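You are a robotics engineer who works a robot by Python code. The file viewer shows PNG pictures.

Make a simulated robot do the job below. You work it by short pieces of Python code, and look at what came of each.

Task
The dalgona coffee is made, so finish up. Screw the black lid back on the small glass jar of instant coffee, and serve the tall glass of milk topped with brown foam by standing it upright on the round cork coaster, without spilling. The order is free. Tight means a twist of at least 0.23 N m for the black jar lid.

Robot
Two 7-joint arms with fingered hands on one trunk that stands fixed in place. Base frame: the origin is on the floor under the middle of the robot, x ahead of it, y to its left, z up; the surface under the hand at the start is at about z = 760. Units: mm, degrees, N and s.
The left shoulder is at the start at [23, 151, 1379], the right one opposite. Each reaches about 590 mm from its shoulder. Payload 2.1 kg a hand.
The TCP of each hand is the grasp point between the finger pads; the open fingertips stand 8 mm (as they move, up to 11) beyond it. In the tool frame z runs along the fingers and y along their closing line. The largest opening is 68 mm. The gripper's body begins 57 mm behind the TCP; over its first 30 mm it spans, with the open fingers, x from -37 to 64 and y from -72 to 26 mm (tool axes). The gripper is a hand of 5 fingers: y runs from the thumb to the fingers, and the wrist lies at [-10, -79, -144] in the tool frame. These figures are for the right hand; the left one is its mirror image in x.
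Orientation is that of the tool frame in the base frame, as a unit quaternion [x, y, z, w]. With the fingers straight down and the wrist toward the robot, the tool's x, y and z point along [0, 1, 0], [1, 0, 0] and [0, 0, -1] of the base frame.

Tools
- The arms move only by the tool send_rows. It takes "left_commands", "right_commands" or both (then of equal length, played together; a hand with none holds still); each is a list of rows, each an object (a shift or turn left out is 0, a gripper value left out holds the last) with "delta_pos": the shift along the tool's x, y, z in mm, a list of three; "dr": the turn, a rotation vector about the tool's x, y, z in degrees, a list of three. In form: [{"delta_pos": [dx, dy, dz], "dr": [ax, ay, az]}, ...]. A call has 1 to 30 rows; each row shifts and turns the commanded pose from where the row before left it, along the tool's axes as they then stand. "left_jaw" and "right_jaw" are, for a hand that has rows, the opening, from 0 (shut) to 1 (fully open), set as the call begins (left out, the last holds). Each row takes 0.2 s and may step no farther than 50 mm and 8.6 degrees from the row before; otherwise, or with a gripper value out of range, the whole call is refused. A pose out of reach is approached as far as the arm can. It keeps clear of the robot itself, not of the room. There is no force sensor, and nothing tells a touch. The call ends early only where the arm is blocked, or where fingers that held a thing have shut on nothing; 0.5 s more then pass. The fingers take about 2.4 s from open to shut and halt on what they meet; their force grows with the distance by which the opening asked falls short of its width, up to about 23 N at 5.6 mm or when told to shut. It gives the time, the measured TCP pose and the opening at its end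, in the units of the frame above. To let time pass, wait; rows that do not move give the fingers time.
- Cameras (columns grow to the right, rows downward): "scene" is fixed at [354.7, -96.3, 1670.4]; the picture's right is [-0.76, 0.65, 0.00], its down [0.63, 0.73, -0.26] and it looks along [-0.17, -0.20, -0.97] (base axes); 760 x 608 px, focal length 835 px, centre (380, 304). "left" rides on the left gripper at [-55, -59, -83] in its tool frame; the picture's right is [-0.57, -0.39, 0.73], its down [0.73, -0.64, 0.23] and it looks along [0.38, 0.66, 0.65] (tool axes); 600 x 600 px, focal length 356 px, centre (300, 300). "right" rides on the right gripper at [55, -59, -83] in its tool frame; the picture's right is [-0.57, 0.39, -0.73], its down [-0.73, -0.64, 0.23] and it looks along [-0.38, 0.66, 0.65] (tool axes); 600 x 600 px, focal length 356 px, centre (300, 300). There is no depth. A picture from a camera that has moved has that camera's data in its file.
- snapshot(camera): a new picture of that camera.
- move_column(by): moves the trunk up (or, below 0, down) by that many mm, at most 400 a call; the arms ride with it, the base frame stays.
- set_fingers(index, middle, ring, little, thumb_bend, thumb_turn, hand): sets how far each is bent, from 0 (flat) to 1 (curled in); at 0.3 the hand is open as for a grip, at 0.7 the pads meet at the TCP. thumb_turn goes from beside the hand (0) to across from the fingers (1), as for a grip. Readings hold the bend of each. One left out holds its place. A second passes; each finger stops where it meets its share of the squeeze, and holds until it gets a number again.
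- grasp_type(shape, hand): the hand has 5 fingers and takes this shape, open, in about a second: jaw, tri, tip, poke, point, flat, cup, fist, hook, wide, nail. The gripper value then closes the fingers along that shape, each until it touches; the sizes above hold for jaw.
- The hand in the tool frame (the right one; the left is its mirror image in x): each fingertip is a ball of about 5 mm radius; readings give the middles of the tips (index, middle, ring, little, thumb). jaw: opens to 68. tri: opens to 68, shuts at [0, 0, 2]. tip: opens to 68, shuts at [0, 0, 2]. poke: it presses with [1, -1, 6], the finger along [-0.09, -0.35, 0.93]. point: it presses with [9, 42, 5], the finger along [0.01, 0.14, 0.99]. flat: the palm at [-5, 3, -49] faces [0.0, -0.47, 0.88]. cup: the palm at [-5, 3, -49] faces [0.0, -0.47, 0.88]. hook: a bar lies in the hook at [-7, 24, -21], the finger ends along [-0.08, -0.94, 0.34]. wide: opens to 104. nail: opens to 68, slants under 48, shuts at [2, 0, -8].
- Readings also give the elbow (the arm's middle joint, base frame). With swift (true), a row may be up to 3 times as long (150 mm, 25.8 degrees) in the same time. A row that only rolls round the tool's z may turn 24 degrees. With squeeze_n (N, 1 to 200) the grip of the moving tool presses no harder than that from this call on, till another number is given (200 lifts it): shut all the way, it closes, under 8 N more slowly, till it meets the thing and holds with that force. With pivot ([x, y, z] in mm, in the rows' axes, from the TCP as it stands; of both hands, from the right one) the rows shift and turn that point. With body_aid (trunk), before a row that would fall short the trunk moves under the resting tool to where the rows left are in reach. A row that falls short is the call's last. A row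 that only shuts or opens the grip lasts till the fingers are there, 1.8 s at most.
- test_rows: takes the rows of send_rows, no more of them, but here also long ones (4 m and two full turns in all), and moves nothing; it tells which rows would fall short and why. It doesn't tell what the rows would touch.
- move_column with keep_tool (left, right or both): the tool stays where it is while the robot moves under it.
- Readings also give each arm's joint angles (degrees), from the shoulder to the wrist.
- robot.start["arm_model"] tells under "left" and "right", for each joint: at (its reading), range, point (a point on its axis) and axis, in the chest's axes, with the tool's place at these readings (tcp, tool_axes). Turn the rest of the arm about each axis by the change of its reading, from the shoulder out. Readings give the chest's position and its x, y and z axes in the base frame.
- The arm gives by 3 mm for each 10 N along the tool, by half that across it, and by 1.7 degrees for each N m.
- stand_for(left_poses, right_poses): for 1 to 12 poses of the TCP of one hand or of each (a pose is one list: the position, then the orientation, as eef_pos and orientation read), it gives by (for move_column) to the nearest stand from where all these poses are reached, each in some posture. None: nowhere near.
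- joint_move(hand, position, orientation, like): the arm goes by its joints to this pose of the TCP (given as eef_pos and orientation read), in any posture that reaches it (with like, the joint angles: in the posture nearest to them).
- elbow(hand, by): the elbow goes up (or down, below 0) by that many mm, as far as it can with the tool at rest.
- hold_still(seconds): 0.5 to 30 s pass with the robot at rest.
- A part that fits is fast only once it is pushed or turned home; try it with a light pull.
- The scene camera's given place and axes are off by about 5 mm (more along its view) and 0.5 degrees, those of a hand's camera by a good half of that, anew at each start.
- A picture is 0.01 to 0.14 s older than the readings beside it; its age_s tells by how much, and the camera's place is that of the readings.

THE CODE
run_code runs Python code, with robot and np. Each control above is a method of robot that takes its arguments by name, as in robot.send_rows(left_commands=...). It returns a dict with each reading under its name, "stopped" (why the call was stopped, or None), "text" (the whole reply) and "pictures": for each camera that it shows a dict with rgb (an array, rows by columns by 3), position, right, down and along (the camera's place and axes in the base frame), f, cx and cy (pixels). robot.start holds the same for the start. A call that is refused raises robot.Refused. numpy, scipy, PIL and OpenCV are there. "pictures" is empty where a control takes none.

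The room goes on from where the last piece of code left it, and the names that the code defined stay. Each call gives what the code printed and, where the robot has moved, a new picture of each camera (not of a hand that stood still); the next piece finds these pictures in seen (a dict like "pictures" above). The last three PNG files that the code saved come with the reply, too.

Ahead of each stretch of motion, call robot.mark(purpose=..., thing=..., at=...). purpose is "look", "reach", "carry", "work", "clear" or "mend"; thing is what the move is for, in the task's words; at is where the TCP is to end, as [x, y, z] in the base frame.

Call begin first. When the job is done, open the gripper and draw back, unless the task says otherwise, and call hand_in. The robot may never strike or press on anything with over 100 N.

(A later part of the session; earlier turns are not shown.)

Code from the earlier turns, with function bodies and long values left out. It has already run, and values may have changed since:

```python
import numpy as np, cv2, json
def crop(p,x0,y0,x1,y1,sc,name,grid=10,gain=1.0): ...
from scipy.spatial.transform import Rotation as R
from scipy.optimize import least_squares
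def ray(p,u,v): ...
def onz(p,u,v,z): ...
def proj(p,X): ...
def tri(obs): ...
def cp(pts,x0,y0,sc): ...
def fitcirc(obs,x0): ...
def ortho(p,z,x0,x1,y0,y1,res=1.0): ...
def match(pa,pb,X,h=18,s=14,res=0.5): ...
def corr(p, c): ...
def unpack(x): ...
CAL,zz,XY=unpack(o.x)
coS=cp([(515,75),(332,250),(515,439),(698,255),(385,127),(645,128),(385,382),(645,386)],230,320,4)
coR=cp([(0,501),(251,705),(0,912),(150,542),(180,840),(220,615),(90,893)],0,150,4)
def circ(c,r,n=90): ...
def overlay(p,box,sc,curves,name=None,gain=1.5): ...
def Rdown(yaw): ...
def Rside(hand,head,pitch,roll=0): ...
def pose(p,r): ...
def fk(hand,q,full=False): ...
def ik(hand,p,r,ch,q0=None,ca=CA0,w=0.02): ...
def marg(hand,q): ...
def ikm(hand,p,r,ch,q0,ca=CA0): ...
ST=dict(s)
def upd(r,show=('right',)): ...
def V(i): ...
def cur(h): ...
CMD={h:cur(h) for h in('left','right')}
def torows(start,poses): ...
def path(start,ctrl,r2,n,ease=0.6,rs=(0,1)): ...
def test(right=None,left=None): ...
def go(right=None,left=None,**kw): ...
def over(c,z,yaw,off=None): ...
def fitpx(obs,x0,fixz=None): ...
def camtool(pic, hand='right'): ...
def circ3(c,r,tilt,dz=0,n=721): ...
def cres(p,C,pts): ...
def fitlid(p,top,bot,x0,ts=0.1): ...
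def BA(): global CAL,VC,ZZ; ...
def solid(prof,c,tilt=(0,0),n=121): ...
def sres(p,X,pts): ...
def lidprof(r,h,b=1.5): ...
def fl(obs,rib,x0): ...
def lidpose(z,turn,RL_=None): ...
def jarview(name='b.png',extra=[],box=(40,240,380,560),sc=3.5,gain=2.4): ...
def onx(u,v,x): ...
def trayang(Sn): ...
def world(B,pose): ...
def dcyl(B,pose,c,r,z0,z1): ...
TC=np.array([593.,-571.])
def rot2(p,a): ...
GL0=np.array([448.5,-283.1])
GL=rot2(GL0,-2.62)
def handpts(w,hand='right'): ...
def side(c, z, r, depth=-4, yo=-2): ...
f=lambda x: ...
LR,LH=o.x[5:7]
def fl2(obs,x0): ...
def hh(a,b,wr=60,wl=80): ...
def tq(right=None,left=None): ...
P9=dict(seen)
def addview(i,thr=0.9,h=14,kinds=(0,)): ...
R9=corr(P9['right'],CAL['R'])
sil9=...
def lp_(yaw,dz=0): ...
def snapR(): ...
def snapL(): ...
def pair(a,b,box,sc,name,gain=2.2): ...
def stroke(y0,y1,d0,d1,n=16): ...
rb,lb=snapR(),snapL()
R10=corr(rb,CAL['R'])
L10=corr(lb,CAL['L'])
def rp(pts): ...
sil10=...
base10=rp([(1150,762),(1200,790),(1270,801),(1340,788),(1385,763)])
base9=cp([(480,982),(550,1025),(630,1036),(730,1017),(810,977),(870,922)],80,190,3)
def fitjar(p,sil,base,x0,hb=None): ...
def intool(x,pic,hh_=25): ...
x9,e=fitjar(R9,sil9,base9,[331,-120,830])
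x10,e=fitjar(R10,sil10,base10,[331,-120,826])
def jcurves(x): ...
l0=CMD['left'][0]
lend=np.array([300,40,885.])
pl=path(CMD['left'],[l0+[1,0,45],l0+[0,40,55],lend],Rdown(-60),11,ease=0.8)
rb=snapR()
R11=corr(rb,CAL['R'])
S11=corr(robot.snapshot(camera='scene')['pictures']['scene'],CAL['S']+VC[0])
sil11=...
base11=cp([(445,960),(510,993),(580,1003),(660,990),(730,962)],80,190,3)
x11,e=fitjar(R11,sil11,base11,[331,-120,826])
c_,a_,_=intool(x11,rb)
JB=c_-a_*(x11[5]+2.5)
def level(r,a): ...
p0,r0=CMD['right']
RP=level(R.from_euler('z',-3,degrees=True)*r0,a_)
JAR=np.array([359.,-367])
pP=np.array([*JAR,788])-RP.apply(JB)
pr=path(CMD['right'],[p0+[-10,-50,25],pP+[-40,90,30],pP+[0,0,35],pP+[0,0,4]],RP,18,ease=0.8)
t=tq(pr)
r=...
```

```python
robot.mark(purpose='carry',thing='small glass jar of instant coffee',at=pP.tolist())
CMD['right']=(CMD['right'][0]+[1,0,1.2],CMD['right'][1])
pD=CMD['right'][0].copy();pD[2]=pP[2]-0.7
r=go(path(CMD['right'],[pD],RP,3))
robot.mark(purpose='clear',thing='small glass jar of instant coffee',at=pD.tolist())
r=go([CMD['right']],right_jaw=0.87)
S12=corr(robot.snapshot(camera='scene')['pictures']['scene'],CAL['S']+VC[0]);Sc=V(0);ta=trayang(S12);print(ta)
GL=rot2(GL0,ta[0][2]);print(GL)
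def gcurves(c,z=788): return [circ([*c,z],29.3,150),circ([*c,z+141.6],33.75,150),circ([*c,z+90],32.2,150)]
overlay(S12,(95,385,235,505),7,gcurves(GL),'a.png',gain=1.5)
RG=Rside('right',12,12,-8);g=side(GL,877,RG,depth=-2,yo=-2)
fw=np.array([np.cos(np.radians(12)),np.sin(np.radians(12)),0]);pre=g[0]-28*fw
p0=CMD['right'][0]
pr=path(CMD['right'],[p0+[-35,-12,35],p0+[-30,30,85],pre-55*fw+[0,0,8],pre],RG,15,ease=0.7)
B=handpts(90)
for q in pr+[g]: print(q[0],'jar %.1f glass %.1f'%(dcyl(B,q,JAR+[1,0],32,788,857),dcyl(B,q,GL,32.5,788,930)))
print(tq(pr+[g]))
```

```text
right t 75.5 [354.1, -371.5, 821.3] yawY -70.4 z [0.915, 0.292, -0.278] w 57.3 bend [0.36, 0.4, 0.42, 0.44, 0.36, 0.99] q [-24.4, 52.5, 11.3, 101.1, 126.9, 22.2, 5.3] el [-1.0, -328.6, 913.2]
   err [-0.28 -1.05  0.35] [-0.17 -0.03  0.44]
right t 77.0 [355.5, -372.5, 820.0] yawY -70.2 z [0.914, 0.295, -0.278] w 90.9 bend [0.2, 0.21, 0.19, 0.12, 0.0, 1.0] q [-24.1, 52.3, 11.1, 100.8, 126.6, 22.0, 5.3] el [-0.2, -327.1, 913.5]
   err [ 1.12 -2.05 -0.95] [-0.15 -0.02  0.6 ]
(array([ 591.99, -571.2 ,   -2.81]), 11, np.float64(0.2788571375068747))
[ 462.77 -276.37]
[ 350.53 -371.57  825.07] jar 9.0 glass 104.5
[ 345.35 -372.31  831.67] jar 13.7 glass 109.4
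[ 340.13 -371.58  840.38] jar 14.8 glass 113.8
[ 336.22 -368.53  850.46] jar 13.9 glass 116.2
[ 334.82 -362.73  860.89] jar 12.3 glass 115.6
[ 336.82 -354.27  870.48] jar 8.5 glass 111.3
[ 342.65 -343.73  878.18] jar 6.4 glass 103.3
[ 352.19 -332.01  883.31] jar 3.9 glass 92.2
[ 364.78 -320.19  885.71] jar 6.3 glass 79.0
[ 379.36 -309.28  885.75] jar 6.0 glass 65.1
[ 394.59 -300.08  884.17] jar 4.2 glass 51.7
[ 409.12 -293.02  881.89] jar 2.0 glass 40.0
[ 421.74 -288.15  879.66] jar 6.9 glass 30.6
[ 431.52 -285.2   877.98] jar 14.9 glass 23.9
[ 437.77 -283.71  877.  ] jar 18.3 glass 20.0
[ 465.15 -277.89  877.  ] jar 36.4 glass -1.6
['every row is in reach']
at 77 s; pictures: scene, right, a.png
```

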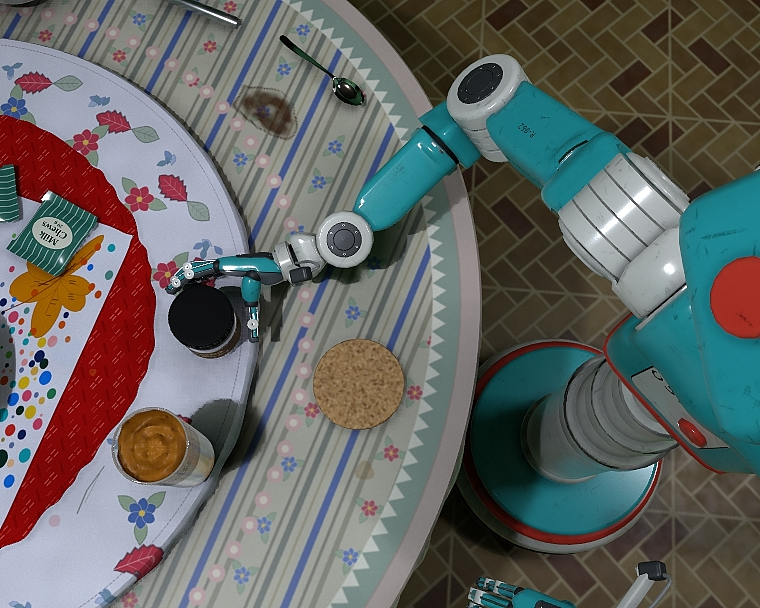

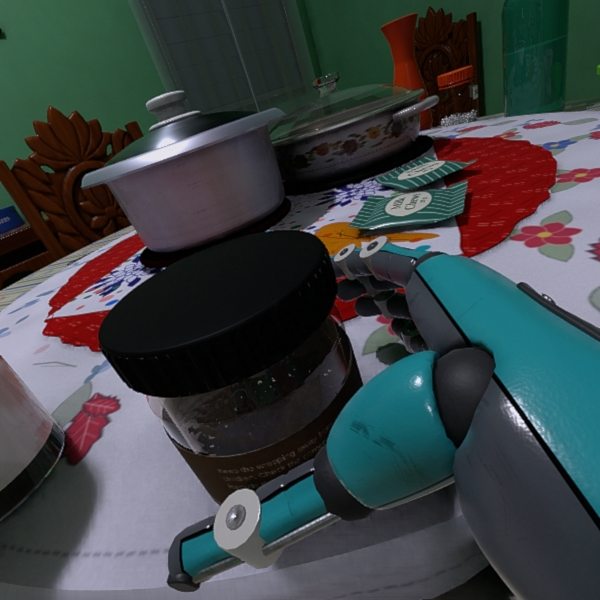

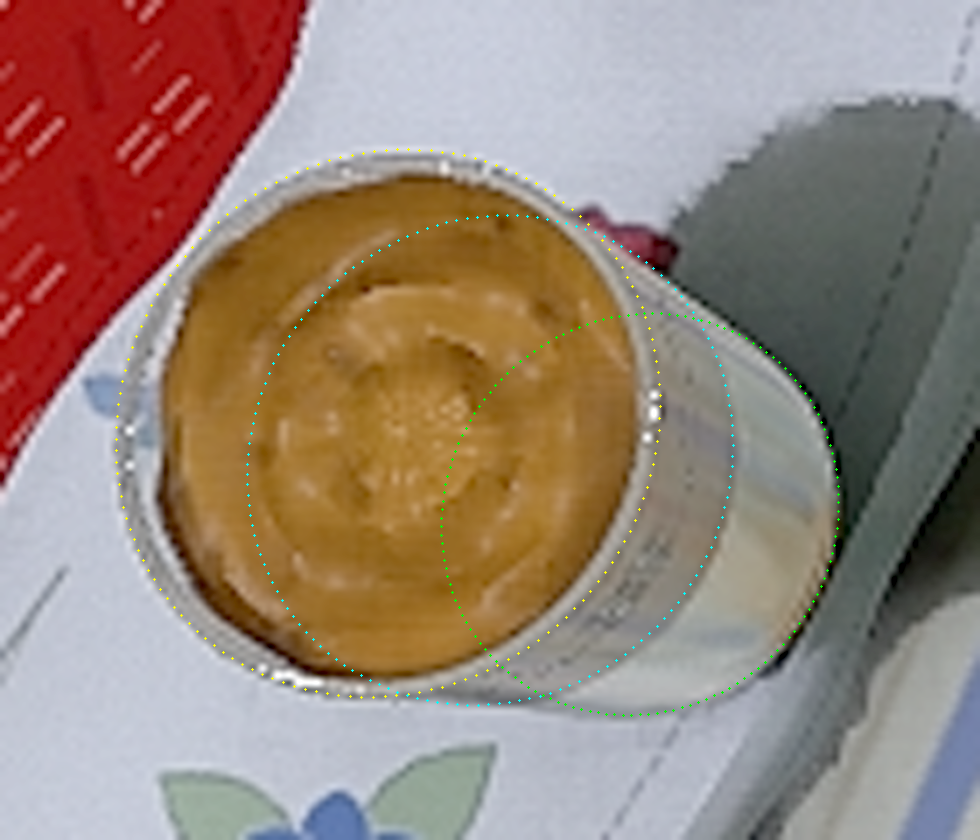

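```python
pr=path(CMD['right'],[p0+[-35,-14,45],p0+[-25,10,110],pre-55*fw+[0,3,28],pre],RG,15,ease=0.7)
cl=[round(dcyl(B,q,JAR+[2,0],32,788,857)) for q in pr];print(cl,[round(dcyl(B,q,GL,33.8,788,930)) for q in pr])
t=tq(pr+[g]);print(t)
if t==['every row is in reach'] and min(cl[1:])>=11:
    robot.mark(purpose='reach',thing='tall glass of milk topped with brown foam',at=g[0].tolist())
    r=go(pr);print(ST['right_fingertips'])
    R13=corr(snapR(),CAL['R']);S13=corr(robot.snapshot(camera='scene')['pictures']['scene'],CAL['S']+VC[0])
    overlay(R13,(0,60,500,600),2,gcurves(GL),'a.png',gain=1.8);overlay(S13,(95,330,280,505),5,gcurves(GL),'b.png',gain=1.5)
```

```text
[10, 15, 17, 21, 22, 21, 21, 21, 23, 21, 17, 11, 10, 15, 18] [103, 108, 113, 115, 115, 110, 101, 90, 76, 62, 49, 38, 29, 22, 19]
['every row is in reach']
at 77 s; pictures: scene
```

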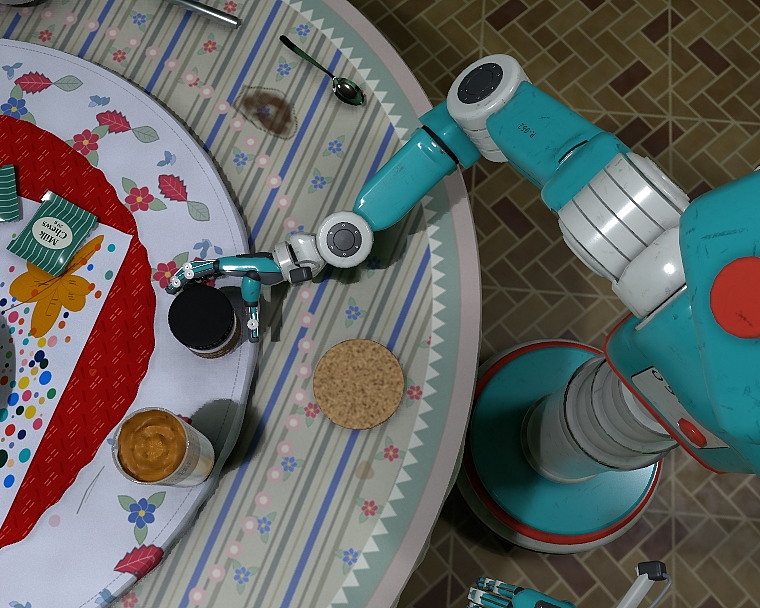

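```python
g=side(GL,879,RG,depth=-2,yo=-2);pre=g[0]-25*fw+[0,0,3]
pr=path(CMD['right'],[p0+[-35,-14,45],p0+[-25,10,108],pre-50*fw+[0,4,28],pre],RG,15,ease=0.7)
cl=[round(dcyl(B,q,JAR+[2,0],32,788,857)) for q in pr];print(cl,[round(dcyl(B,q,GL,33.8,788,930)) for q in pr])
t=tq(pr+[g]);print(t)
if t==['every row is in reach'] and min(cl[1:])>=11:
    robot.mark(purpose='reach',thing='tall glass of milk topped with brown foam',at=g[0].tolist())
    r=go(pr);print(ST['right_fingertips'])
    R13=corr(snapR(),CAL['R']);S13=corr(robot.snapshot(camera='scene')['pictures']['scene'],CAL['S']+VC[0])
    overlay(R13,(0,60,500,600),2,gcurves(GL),'a.png',gain=1.8);overlay(S13,(95,280,280,505),4.5,gcurves(GL),'b.png',gain=1.5)
```

```text
[10, 15, 17, 20, 22, 21, 21, 22, 25, 24, 20, 16, 16, 19, 21] [103, 108, 113, 115, 114, 109, 100, 87, 73, 58, 45, 35, 26, 20, 17]
['every row is in reach']
right t 81.0 [440.8, -283.6, 880.7] yawY -75.7 z [0.954, 0.213, -0.21] w 90.8 bend [0.2, 0.21, 0.19, 0.1, 0.0, 1.0] q [17.3, 53.7, -25.2, 108.2, 149.1, 53.9, -18.2] el [96.1, -319.6, 905.4]
   err [ 0.1  -0.51 -1.3 ] [-0.04  0.09  0.58]
[[3.3, 49.2, -5.5], [-8.7, 50.2, -4.1], [-18.6, 50.0, -7.8], [-28.9, 47.0, -19.7], [-0.4, -49.9, -4.9]]
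at 81 s; pictures: scene, right, a.png, b.png
```

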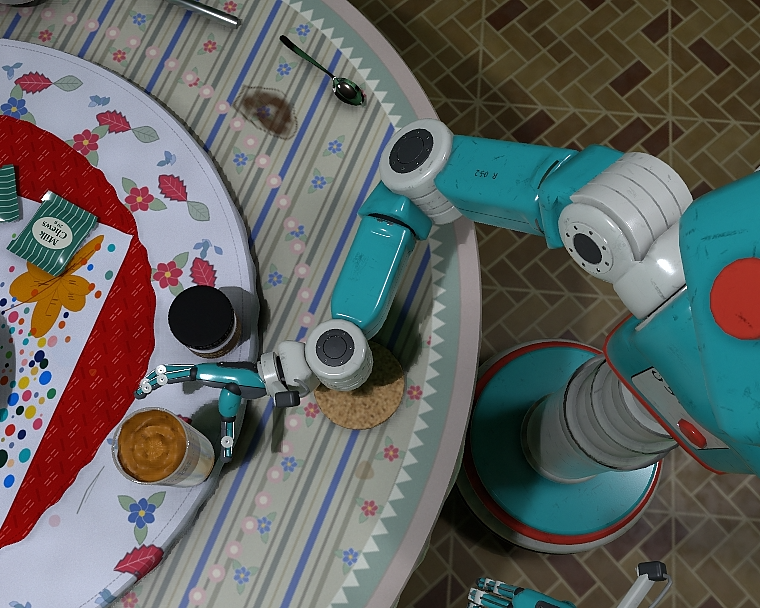

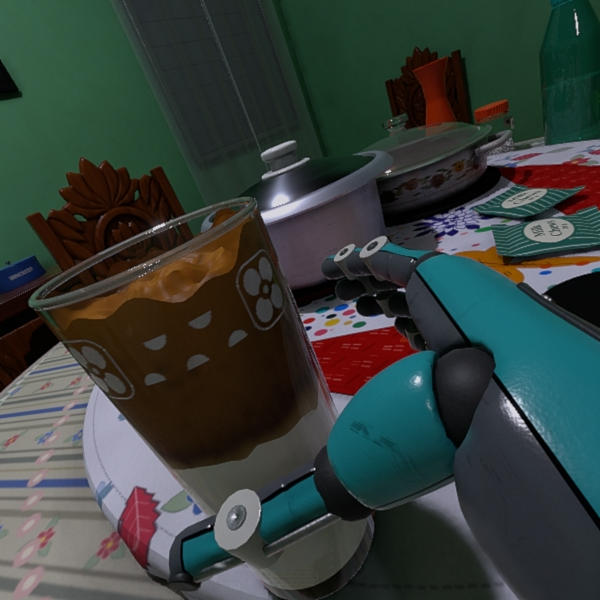

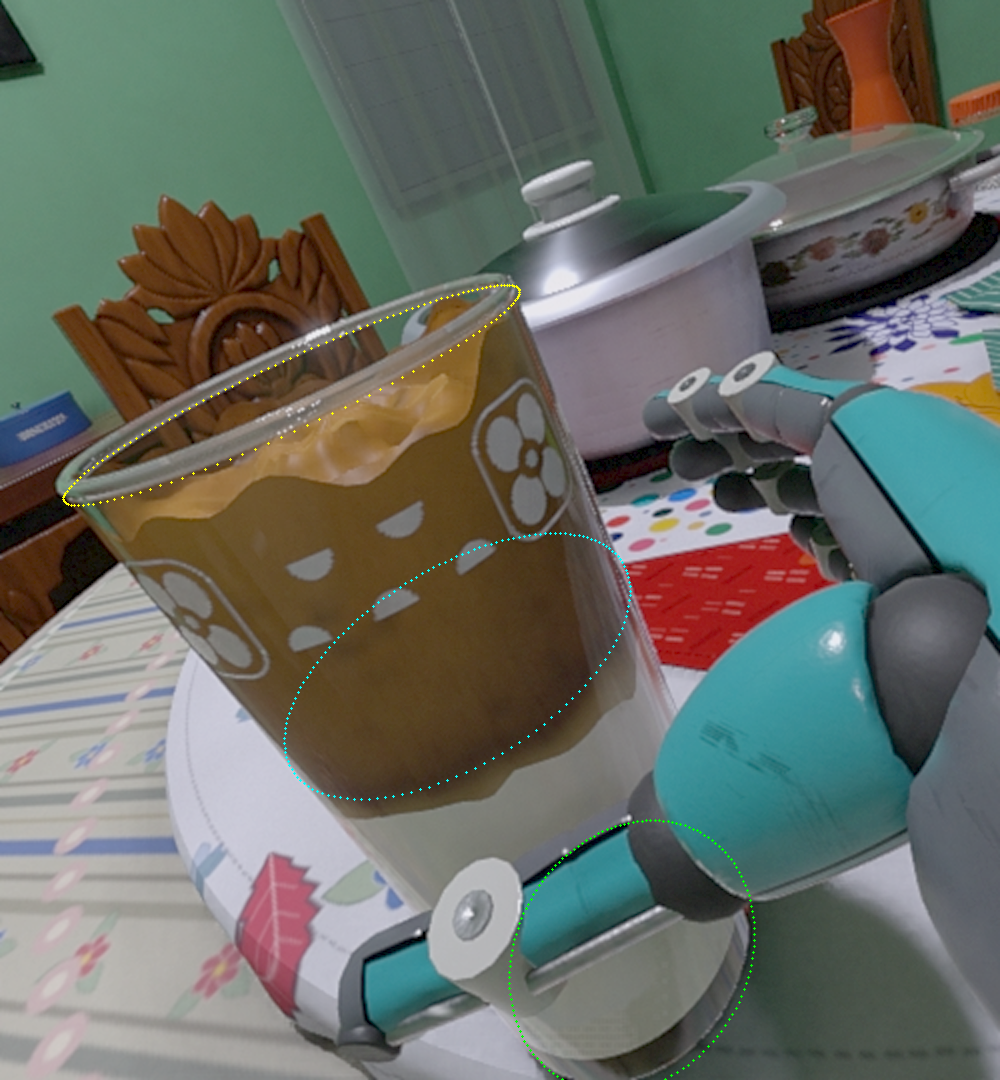

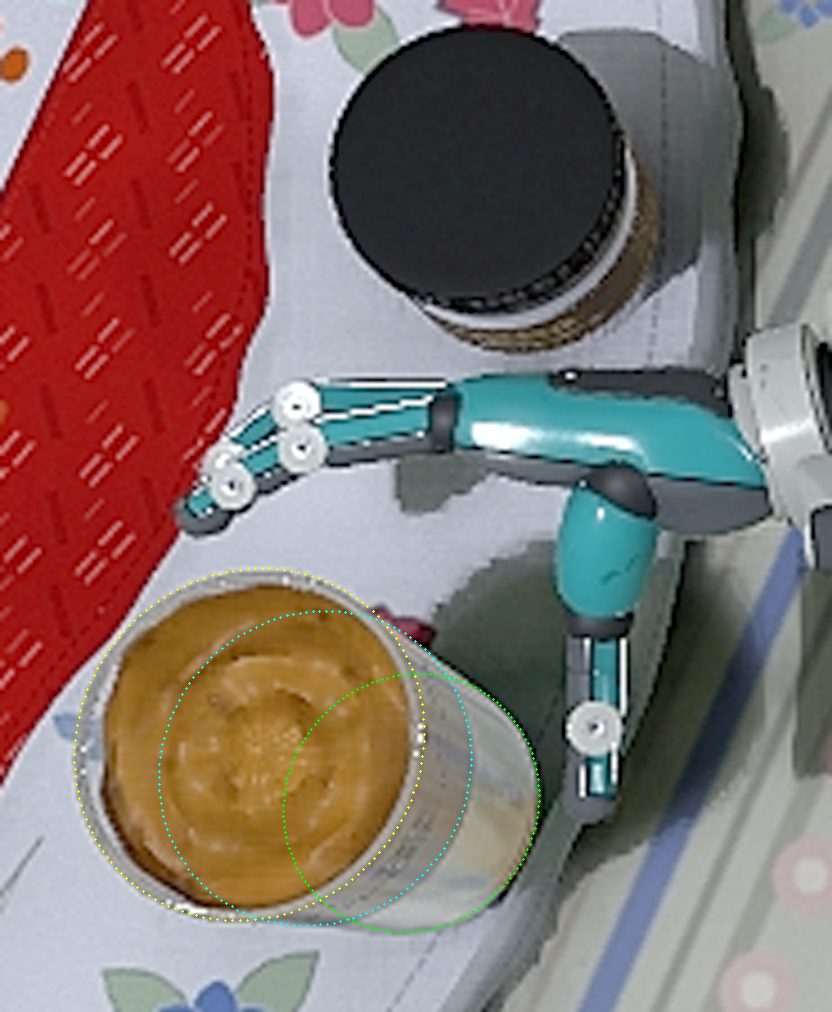

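```python
print('coaster',fitpx([(V(0),coS),(V(1),coR)],[274,-225,765,50]))
CO=np.array([273.8,-224.3])
def carry(start,GB,a,dh,zb,n=24):
    p0,r0=start;RC=level(R.from_euler('z',dh,degrees=True)*r0,a);pC=np.array([*CO,zb])-RC.apply(GB)
    return path(start,[p0+[-25,10,8],pC+[25,0,42],pC+[0,0,28],pC],RC,n,ease=0.9,rs=(0.15,0.9))
a0=RG.inv().apply([0,0.001,1]);GB0=RG.inv().apply(np.array([*GL,788])-g[0])
for dh in(15,25,35):
    pr=carry((g[0]+[0,0,12],RG),GB0,a0,dh,765)
    print(dh,tq([g]+pr),min(dcyl(handpts(62),q,JAR+[2,0],32,788,857) for q in pr))
robot.mark(purpose='reach',thing='tall glass of milk topped with brown foam',at=g[0].tolist())
r=go(path(CMD['right'],[g[0]],RG,5))
ra=snapR()
r=go([CMD['right']],right_jaw=0,squeeze_n=19);print(ST['right_fingertips'])
rb=snapR();R14=corr(rb,CAL['R']);S14=corr(robot.snapshot(camera='scene')['pictures']['scene'],CAL['S']+VC[0])
overlay(R14,(0,60,500,600),2,gcurves(GL),'a.png',gain=1.8);overlay(S14,(95,350,280,505),5,gcurves(GL),'b.png',gain=1.5);
```

```text
coaster (array([ 274.26, -224.46,  764.47,   49.72]), np.float64(0.40033859996964505))
code42:6: RuntimeWarning: invalid value encountered in arccos
  v=r.apply(a);ax=np.cross(v,[0,0,1]);return R.from_rotvec(ax/np.linalg.norm(ax)*np.arccos(v[2]))*r
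Traceback (most recent call last):
  File "code46", line 8, in <module>
    pr=carry((g[0]+[0,0,12],RG),GB0,a0,dh,765)
  File "code46", line 4, in carry
    p0,r0=start;RC=level(R.from_euler('z',dh,degrees=True)*r0,a);pC=np.array([*CO,zb])-RC.apply(GB)
                   ~~~~~^^^^^^^^^^^^^^^^^^^^^^^^^^^^^^^^^^^^^^^^
  File "code42", line 6, in level
    v=r.apply(a);ax=np.cross(v,[0,0,1]);return R.from_rotvec(ax/np.linalg.norm(ax)*np.arccos(v[2]))*r
                                               ~~~~~~~~~~~~~~~~~~~~~~~~~~~~~~~~~~~~~~~~~~~~~~~~~~~~^~
ValueError: Found zero norm quaternions in `quat`.
at 81 s; pictures: none, as the robot has not moved
```

```python
def level(r,a):
    v=r.apply(a);ax=np.cross(v,[0,0,1]);n=np.linalg.norm(ax)
    return r if n<1e-9 else R.from_rotvec(ax/n*np.arctan2(n,v[2]))*r
CO=np.array([274.0,-224.4]);good=[]
for dh in(15,25,35):
    pr=carry((g[0]+[0,0,12],RG),GB0,a0,dh,765);t=tq([g]+pr)
    print(dh,t,min(dcyl(handpts(62),q,JAR+[2,0],32,788,857) for q in pr))
    if t==['every row is in reach']: good.append(dh)
assert good
robot.mark(purpose='reach',thing='tall glass of milk topped with brown foam',at=g[0].tolist())
r=go(path(CMD['right'],[g[0]],RG,5))
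ra=snapR()
r=go([CMD['right']],right_jaw=0,squeeze_n=19);print(ST['right_fingertips'])
rb=snapR();R14=corr(rb,CAL['R']);S14=corr(robot.snapshot(camera='scene')['pictures']['scene'],CAL['S']+VC[0])
overlay(R14,(0,60,500,600),2,gcurves(GL),'a.png',gain=1.8);overlay(S14,(95,350,280,505),5,gcurves(GL),'b.png',gain=1.5);
```

```text
15 ['every row is in reach'] 36.59295579862814
25 ['every row is in reach'] 36.401942194767834
35 ['every row is in reach'] 36.26019857614583
right t 82.4 [463.9, -277.2, 878.2] yawY -75.7 z [0.954, 0.213, -0.21] w 90.8 bend [0.2, 0.21, 0.19, 0.1, 0.0, 1.0] q [24.0, 48.6, -28.0, 101.1, 148.8, 51.4, -20.9] el [112.1, -308.8, 897.3]
   err [-1.25  0.69 -0.8 ] [-0.04  0.09  0.58]
right t 84.4 [463.9, -276.9, 878.3] yawY -75.6 z [0.954, 0.214, -0.21] w 57.4 bend [0.37, 0.38, 0.4, 0.44, 0.35, 0.98] q [24.0, 48.7, -27.9, 101.1, 148.8, 51.3, -20.9] el [112.1, -308.8, 897.3]
   err [-1.25  0.99 -0.7 ] [-0.11  0.09  0.67]
[[3.0, 33.1, 1.9], [-8.4, 32.2, 2.1], [-18.1, 30.4, -0.2], [-28.0, 28.7, -9.1], [0.1, -34.7, 2.2]]
at 84 s; pictures: scene, right, a.png, b.png
```

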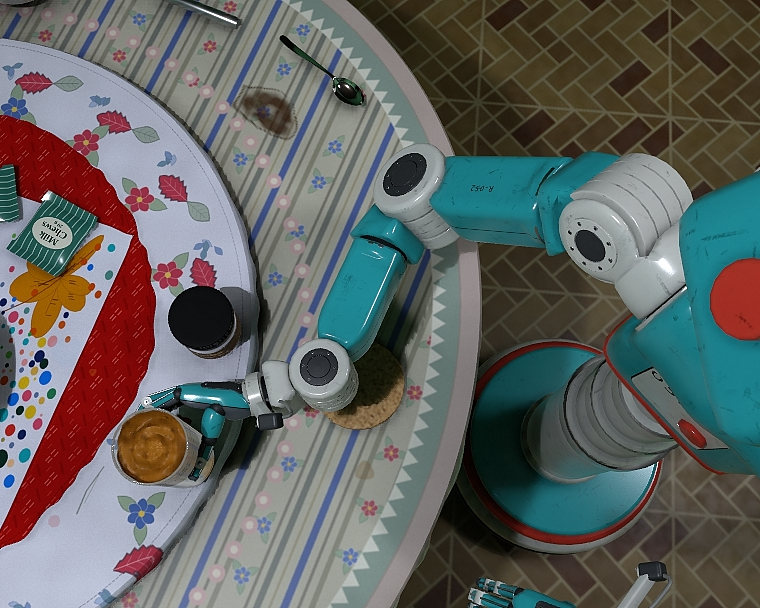

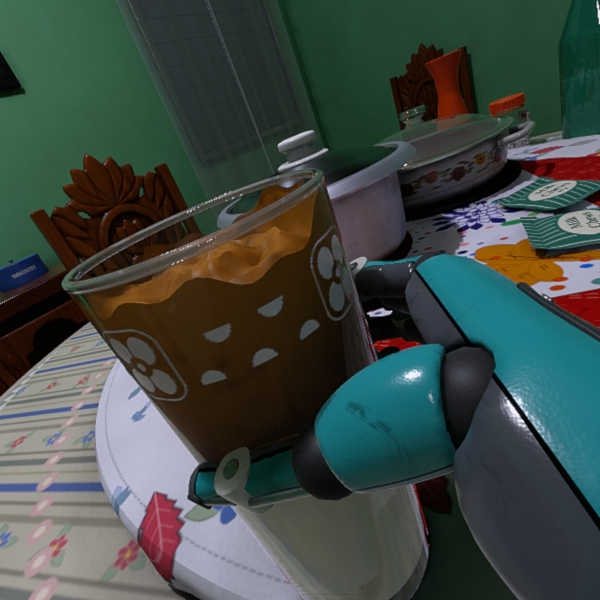

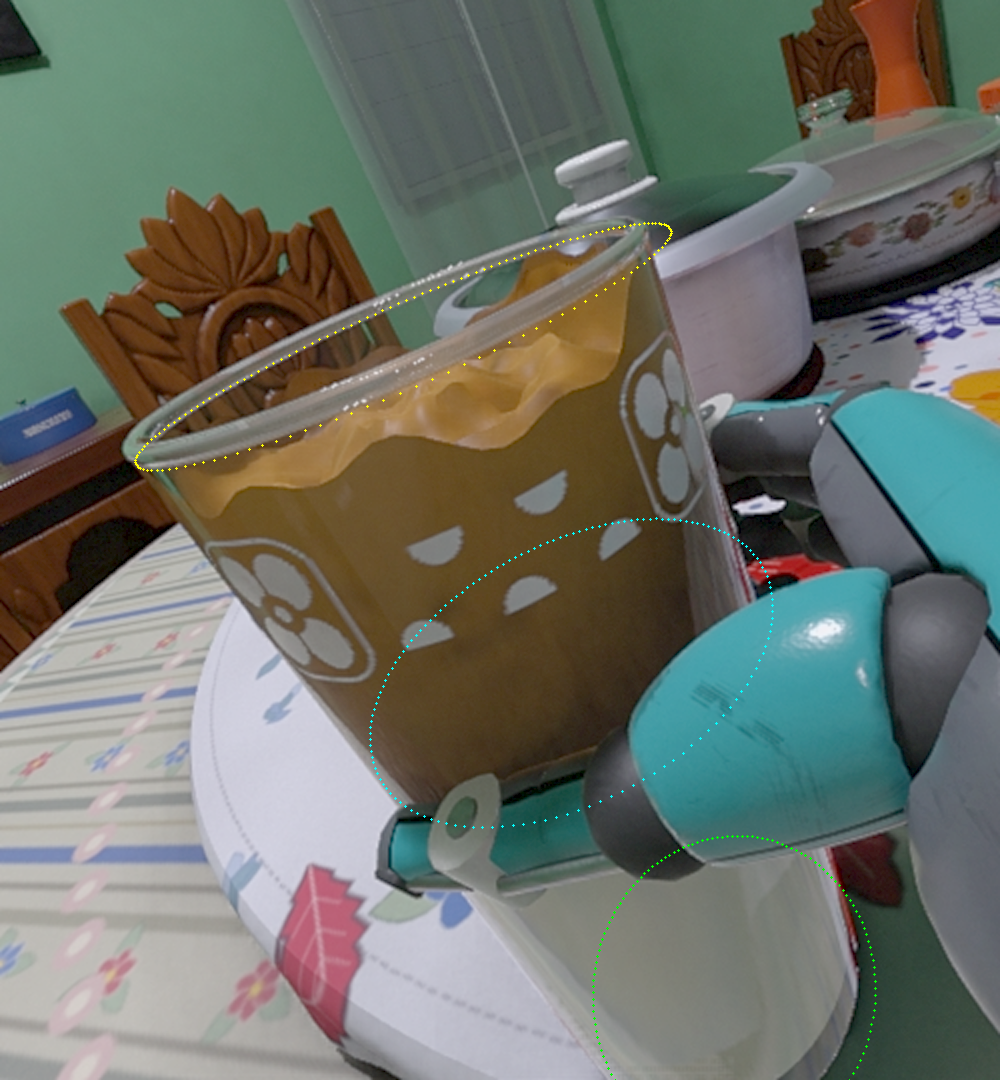

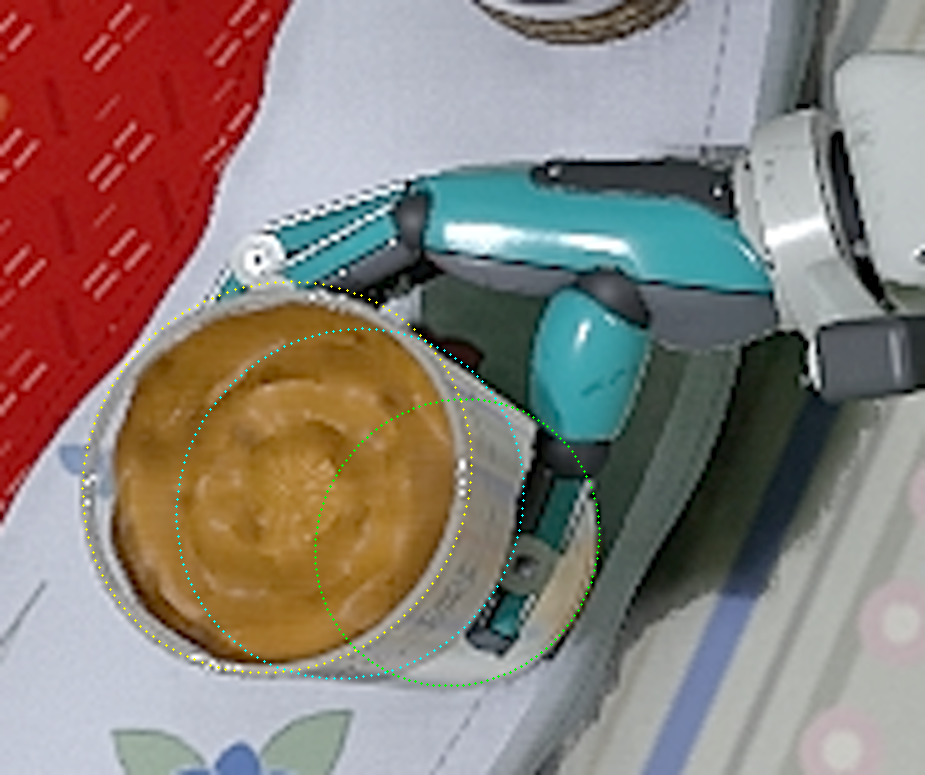

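```python
robot.mark(purpose='carry',thing='tall glass of milk topped with brown foam',at=[CO[0]+2,CO[1],855.5])
ZG=ST['right_eef_pos'][2];print(camtool(rb)[0])
r=go(path(CMD['right'],[CMD['right'][0]+[0,0,12]],RG,4,ease=0.9));print(ST['right_fingertips'])
rc=snapR();print(camtool(rc)[0]);pair(rb,rc,(40,140,460,600),1.9,'a.png',gain=1.8)
```

```text
[ 465.51 -277.91  878.74]
right t 86.1 [464.4, -276.5, 889.9] yawY -75.7 z [0.954, 0.213, -0.21] w 57.8 bend [0.36, 0.38, 0.4, 0.44, 0.35, 0.98] q [24.9, 49.8, -27.6, 103.5, 151.7, 53.1, -23.1] el [114.5, -309.8, 898.5]
   err [-0.75  1.39 -1.1 ] [-0.04  0.09  0.58]
[[4.0, 32.5, 3.8], [-8.4, 32.2, 2.1], [-20.1, 30.0, 0.3], [-28.0, 28.7, -9.1], [0.2, -35.8, 2.6]]
[ 465.99 -277.1   889.73]
at 86 s; pictures: scene, right, a.png
```

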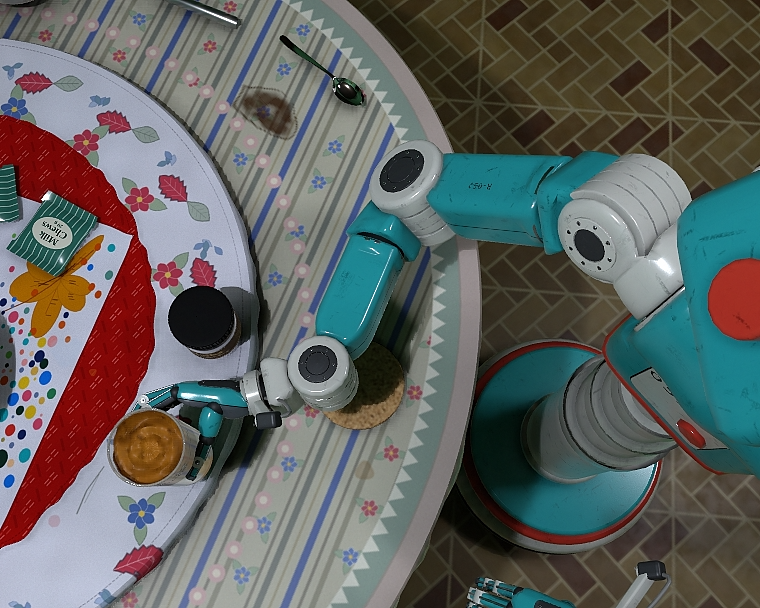

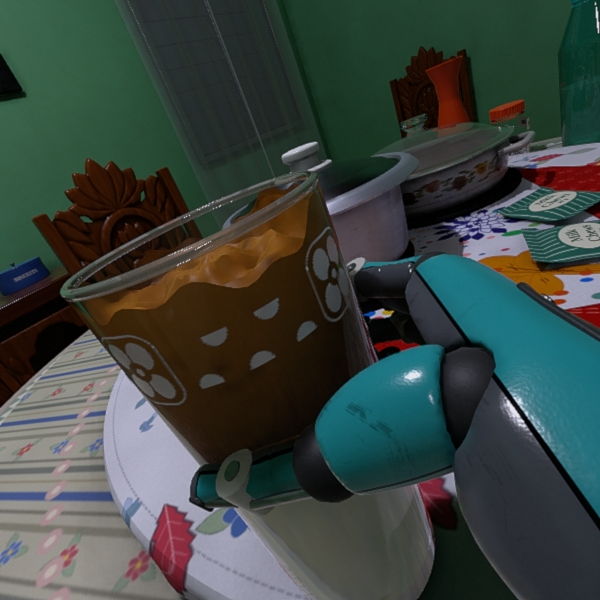

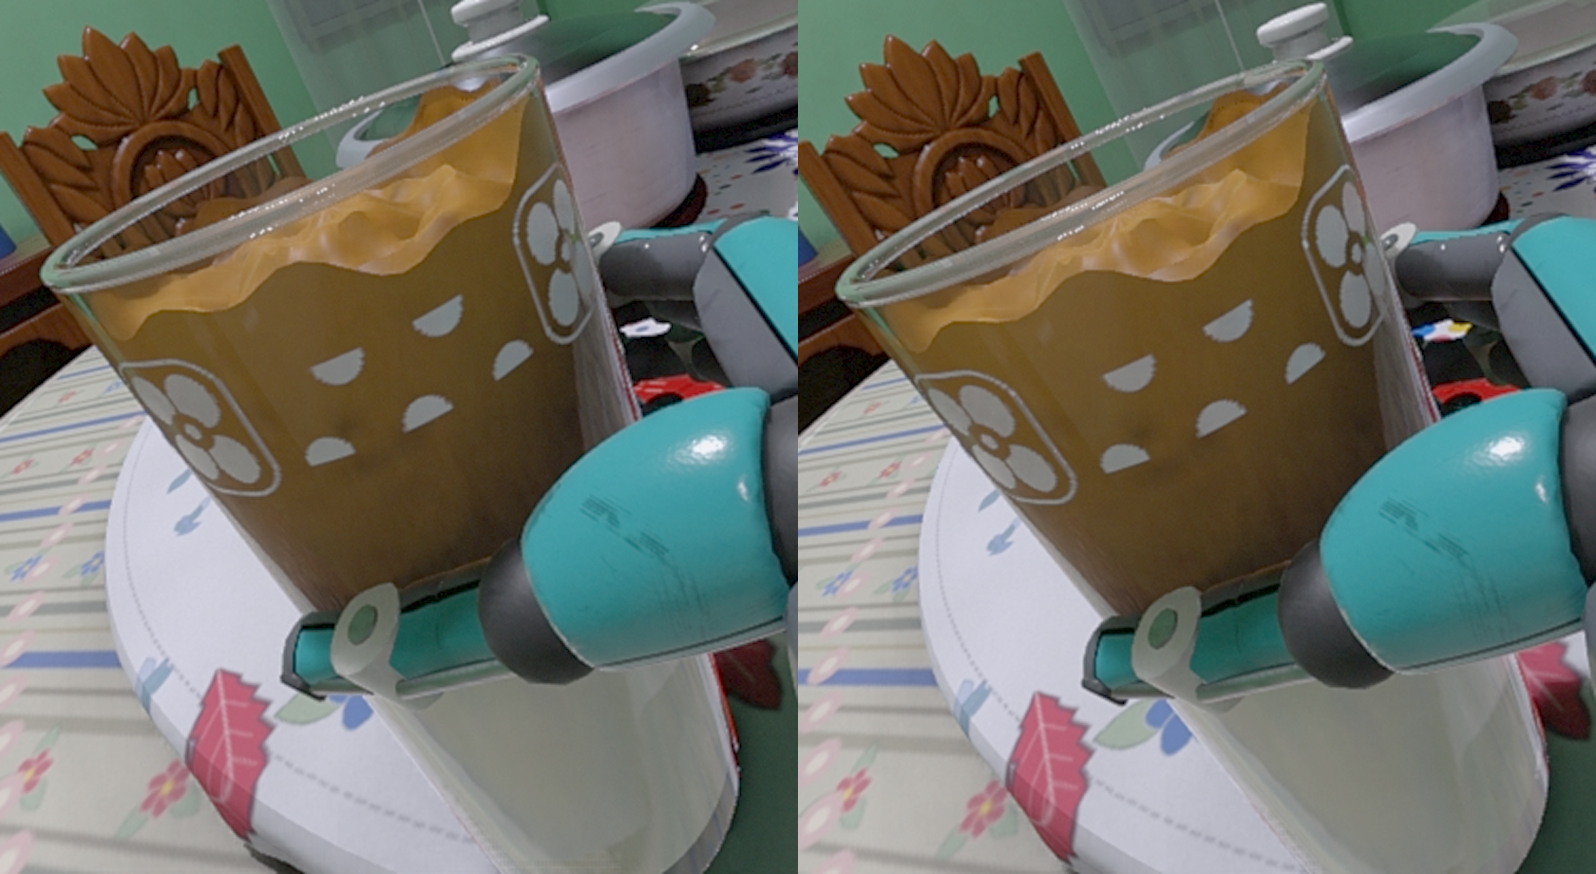

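```python
gprof=[(29.3,0),(33.5,140),(33.8,142)]
silg=cp([(41,272),(100,345),(200,478),(280,585),(400,730),(480,828),(540,65),(560,140),(600,290),(625,390),(720,680),(740,770),(715,850)],40,140,1.9)
o=least_squares(lambda x:sres(R14,solid(gprof,[x[0],x[1],788.5]),silg),GL);GLg=o.x;print(GLg,np.std(o.fun))
pg,rg=camtool(rb)
mask=np.zeros((600,600),np.uint8);cv2.fillPoly(mask,[np.int32([(100,315),(310,205),(345,290),(345,340),(190,420),(150,395)])],255)
g0=cv2.cvtColor(rb['rgb'],cv2.COLOR_RGB2GRAY);F0=cv2.goodFeaturesToTrack(g0,60,0.05,6,mask=mask)
def oncone(u,v):
    o,d=ray(R14,u,v);t=np.arange(40,160,0.02);X=o+t[:,None]*d
    i=np.argmax(np.hypot(*(X[:,:2]-GLg).T)<29.3+4.2*(X[:,2]-788.5)/140);return X[i]-[*GLg,788.5]
X0=np.array([oncone(*f[0]) for f in F0])
def gpose(pic):
    g1=cv2.cvtColor(pic['rgb'],cv2.COLOR_RGB2GRAY);g1=np.clip(g1*(g0[mask>0].mean()/g1[mask>0].mean()),0,255).astype(np.uint8)
    F1,st,_=cv2.calcOpticalFlowPyrLK(g0,g1,F0,None,winSize=(17,17),maxLevel=2);k=st[:,0]>0
    # pose as if the hand still stood where it gripped
    f=lambda x:(proj(R14,R.from_rotvec(np.radians(x[3:])).apply(X0[k])+[*GLg,788.5]+x[:3])-F1[k,0]).ravel()
    o=least_squares(f,np.zeros(6),loss='soft_l1',f_scale=0.3);x=o.x;print('change',x,k.sum(),np.median(np.abs(o.fun)))
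    return rg.inv().apply(np.array([*GLg,788.5])+x[:3]-pg),rg.inv().apply(R.from_rotvec(np.radians(x[3:])).apply([0,0,1]))
GB,ga=gpose(rc);print(GB,ga)
CMD['right']=(CMD['right'][0]+[0,1,-1.1],R.from_euler('z',0.55,degrees=True)*CMD['right'][1])
pr=carry(CMD['right'],GB,ga,25,764.5+6,26)
print([(round(np.hypot(*((a[0]+a[1].apply(GB))[:2]-TC))),round((a[0]+a[1].apply(GB))[2])) for a in pr])
t=tq(pr);print(t);tl=np.degrees(np.arccos(CMD['right'][1].apply(ga)[2]));print(tl)
if t==['every row is in reach'] and tl<4:
    robot.mark(purpose='carry',thing='tall glass of milk topped with brown foam',at=(pr[-1][0]-[0,0,6]).tolist())
    r=go(pr);print(ST['right_fingertips'])
    rd=snapR();GB,ga=gpose(rd);p_,r_=camtool(rd);print('base',p_+r_.apply(GB),'axis',r_.apply(ga)*57.3)
    S15=corr(robot.snapshot(camera='scene')['pictures']['scene'],CAL['S']+VC[0]);overlay(S15,(280,300,440,450),6,gcurves(CO,770.5),'b.png',gain=1.5)
```

```text
[ 467.02 -277.11] 1.954137149050294
change [-1.37 -0.94 -0.71 -0.78  1.03  0.52] 60 0.17931317712822192
[-88.09 -12.02  19.15] [ 0.97  0.13 -0.19]
[(321, 799), (322, 800), (325, 800), (328, 801), (333, 802), (340, 803), (348, 804), (358, 805), (369, 805), (381, 806), (394, 806), (407, 805), (419, 804), (431, 803), (441, 801), (449, 798), (456, 795), (461, 792), (465, 788), (468, 785), (469, 781), (470, 778), (471, 775), (471, 773), (471, 771), (471, 770)]
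['every row is in reach']
1.2789741682108071
right t 91.7 [273.4, -226.3, 862.9] yawY -51.4 z [0.781, 0.594, -0.192] w 57.9 bend [0.37, 0.38, 0.4, 0.44, 0.35, 0.99] q [-56.2, 49.0, 16.3, 137.2, 103.8, 28.8, 16.3] el [-65.3, -319.4, 951.6]
   err [ 0.54 -0.13  1.47] [ 0.01  0.22 -0.46]
[[3.2, 32.0, 3.0], [-8.3, 31.4, 3.5], [-20.1, 30.0, 0.3], [-28.0, 28.7, -9.1], [-0.7, -35.7, 2.5]]
change [-2.17 -0.98 -1.38 -1.09  1.42  1.02] 60 0.302735983344121
base [ 273.1  -224.36  771.14] axis [ 0.47  0.35 57.3 ]
at 92 s; pictures: scene, right, b.png
```

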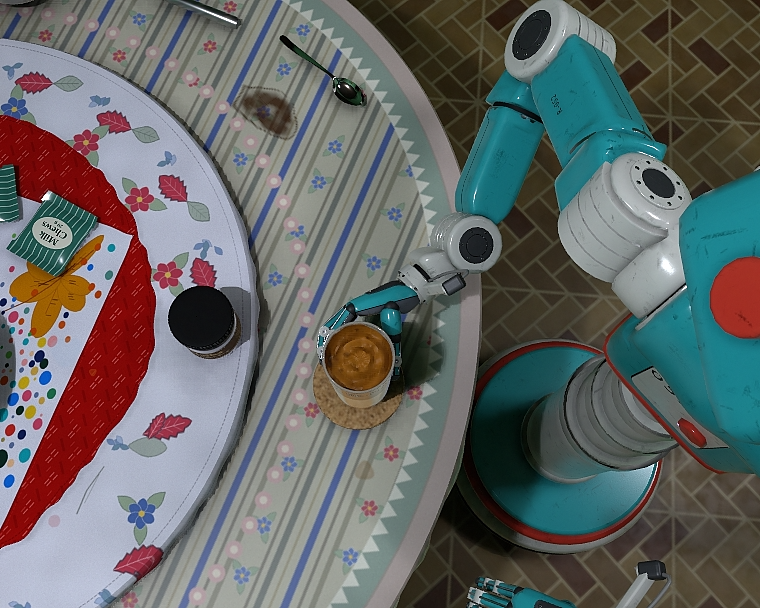

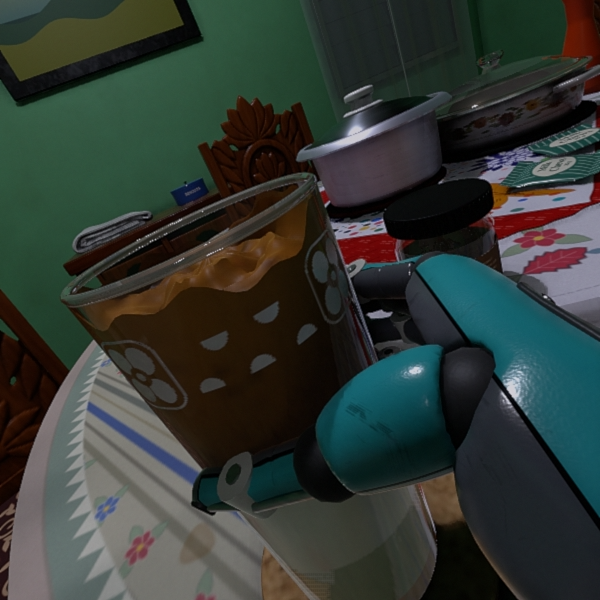

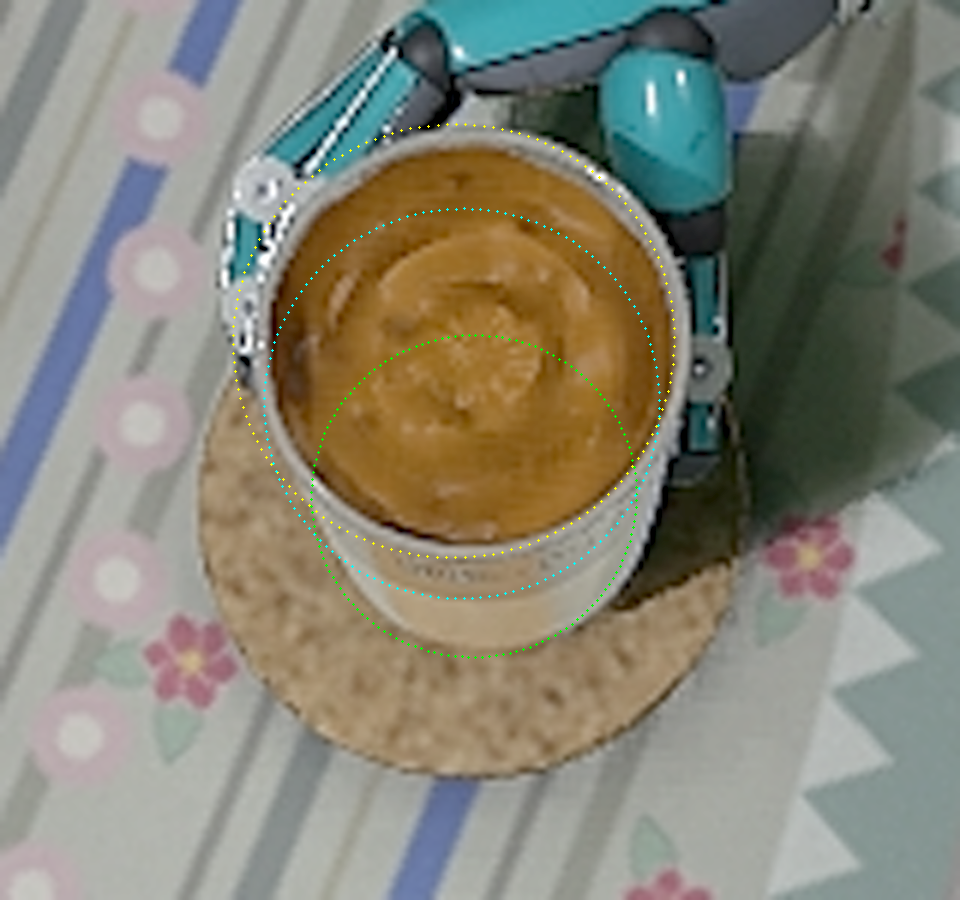

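```python
pD=CMD['right'][0]+[2.4,-1.0,-8.0]
robot.mark(purpose='carry',thing='tall glass of milk topped with brown foam',at=pD.tolist())
r=go(path(CMD['right'],[pD+[0,0,4],pD],CMD['right'][1],5,ease=0.9));print(ST['right_fingertips'])
re=snapR();GB,ga=gpose(re);p_,r_=camtool(re);print('base',p_+r_.apply(GB),'axis',r_.apply(ga)*57.3)
Lz=corr(snapL(),CAL['L']);q=proj(Lz,[*CO,770])[0];print(q)
pair(rd,re,(40,140,460,600),1.9,'a.png',gain=1.8);overlay(Lz,(200,0,600,200),3,[circ([*CO,764.5],29.3),circ([*CO,764.5],49.7)],'b.png');
```

```text
right t 93.2 [275.0, -226.4, 857.0] yawY -51.4 z [0.781, 0.593, -0.194] w 56.6 bend [0.37, 0.39, 0.4, 0.44, 0.35, 0.97] q [-54.1, 48.8, 14.4, 135.1, 101.7, 28.5, 17.8] el [-64.7, -321.1, 947.7]
   err [-0.26  0.77  3.57] [-0.11  0.27 -0.51]
[[3.6, 33.4, 2.2], [-6.8, 30.9, 3.1], [-18.0, 29.7, 1.0], [-28.0, 28.7, -9.1], [1.1, -36.0, 1.8]]
change [0.37 0.88 0.81 0.09 0.17 0.76] 60 0.2945830421791982
base [ 276.13 -221.07  766.67] axis [-0.2  -1.14 57.29]
[417.05  39.9 ]
at 93 s; pictures: scene, right, a.png, b.png
```

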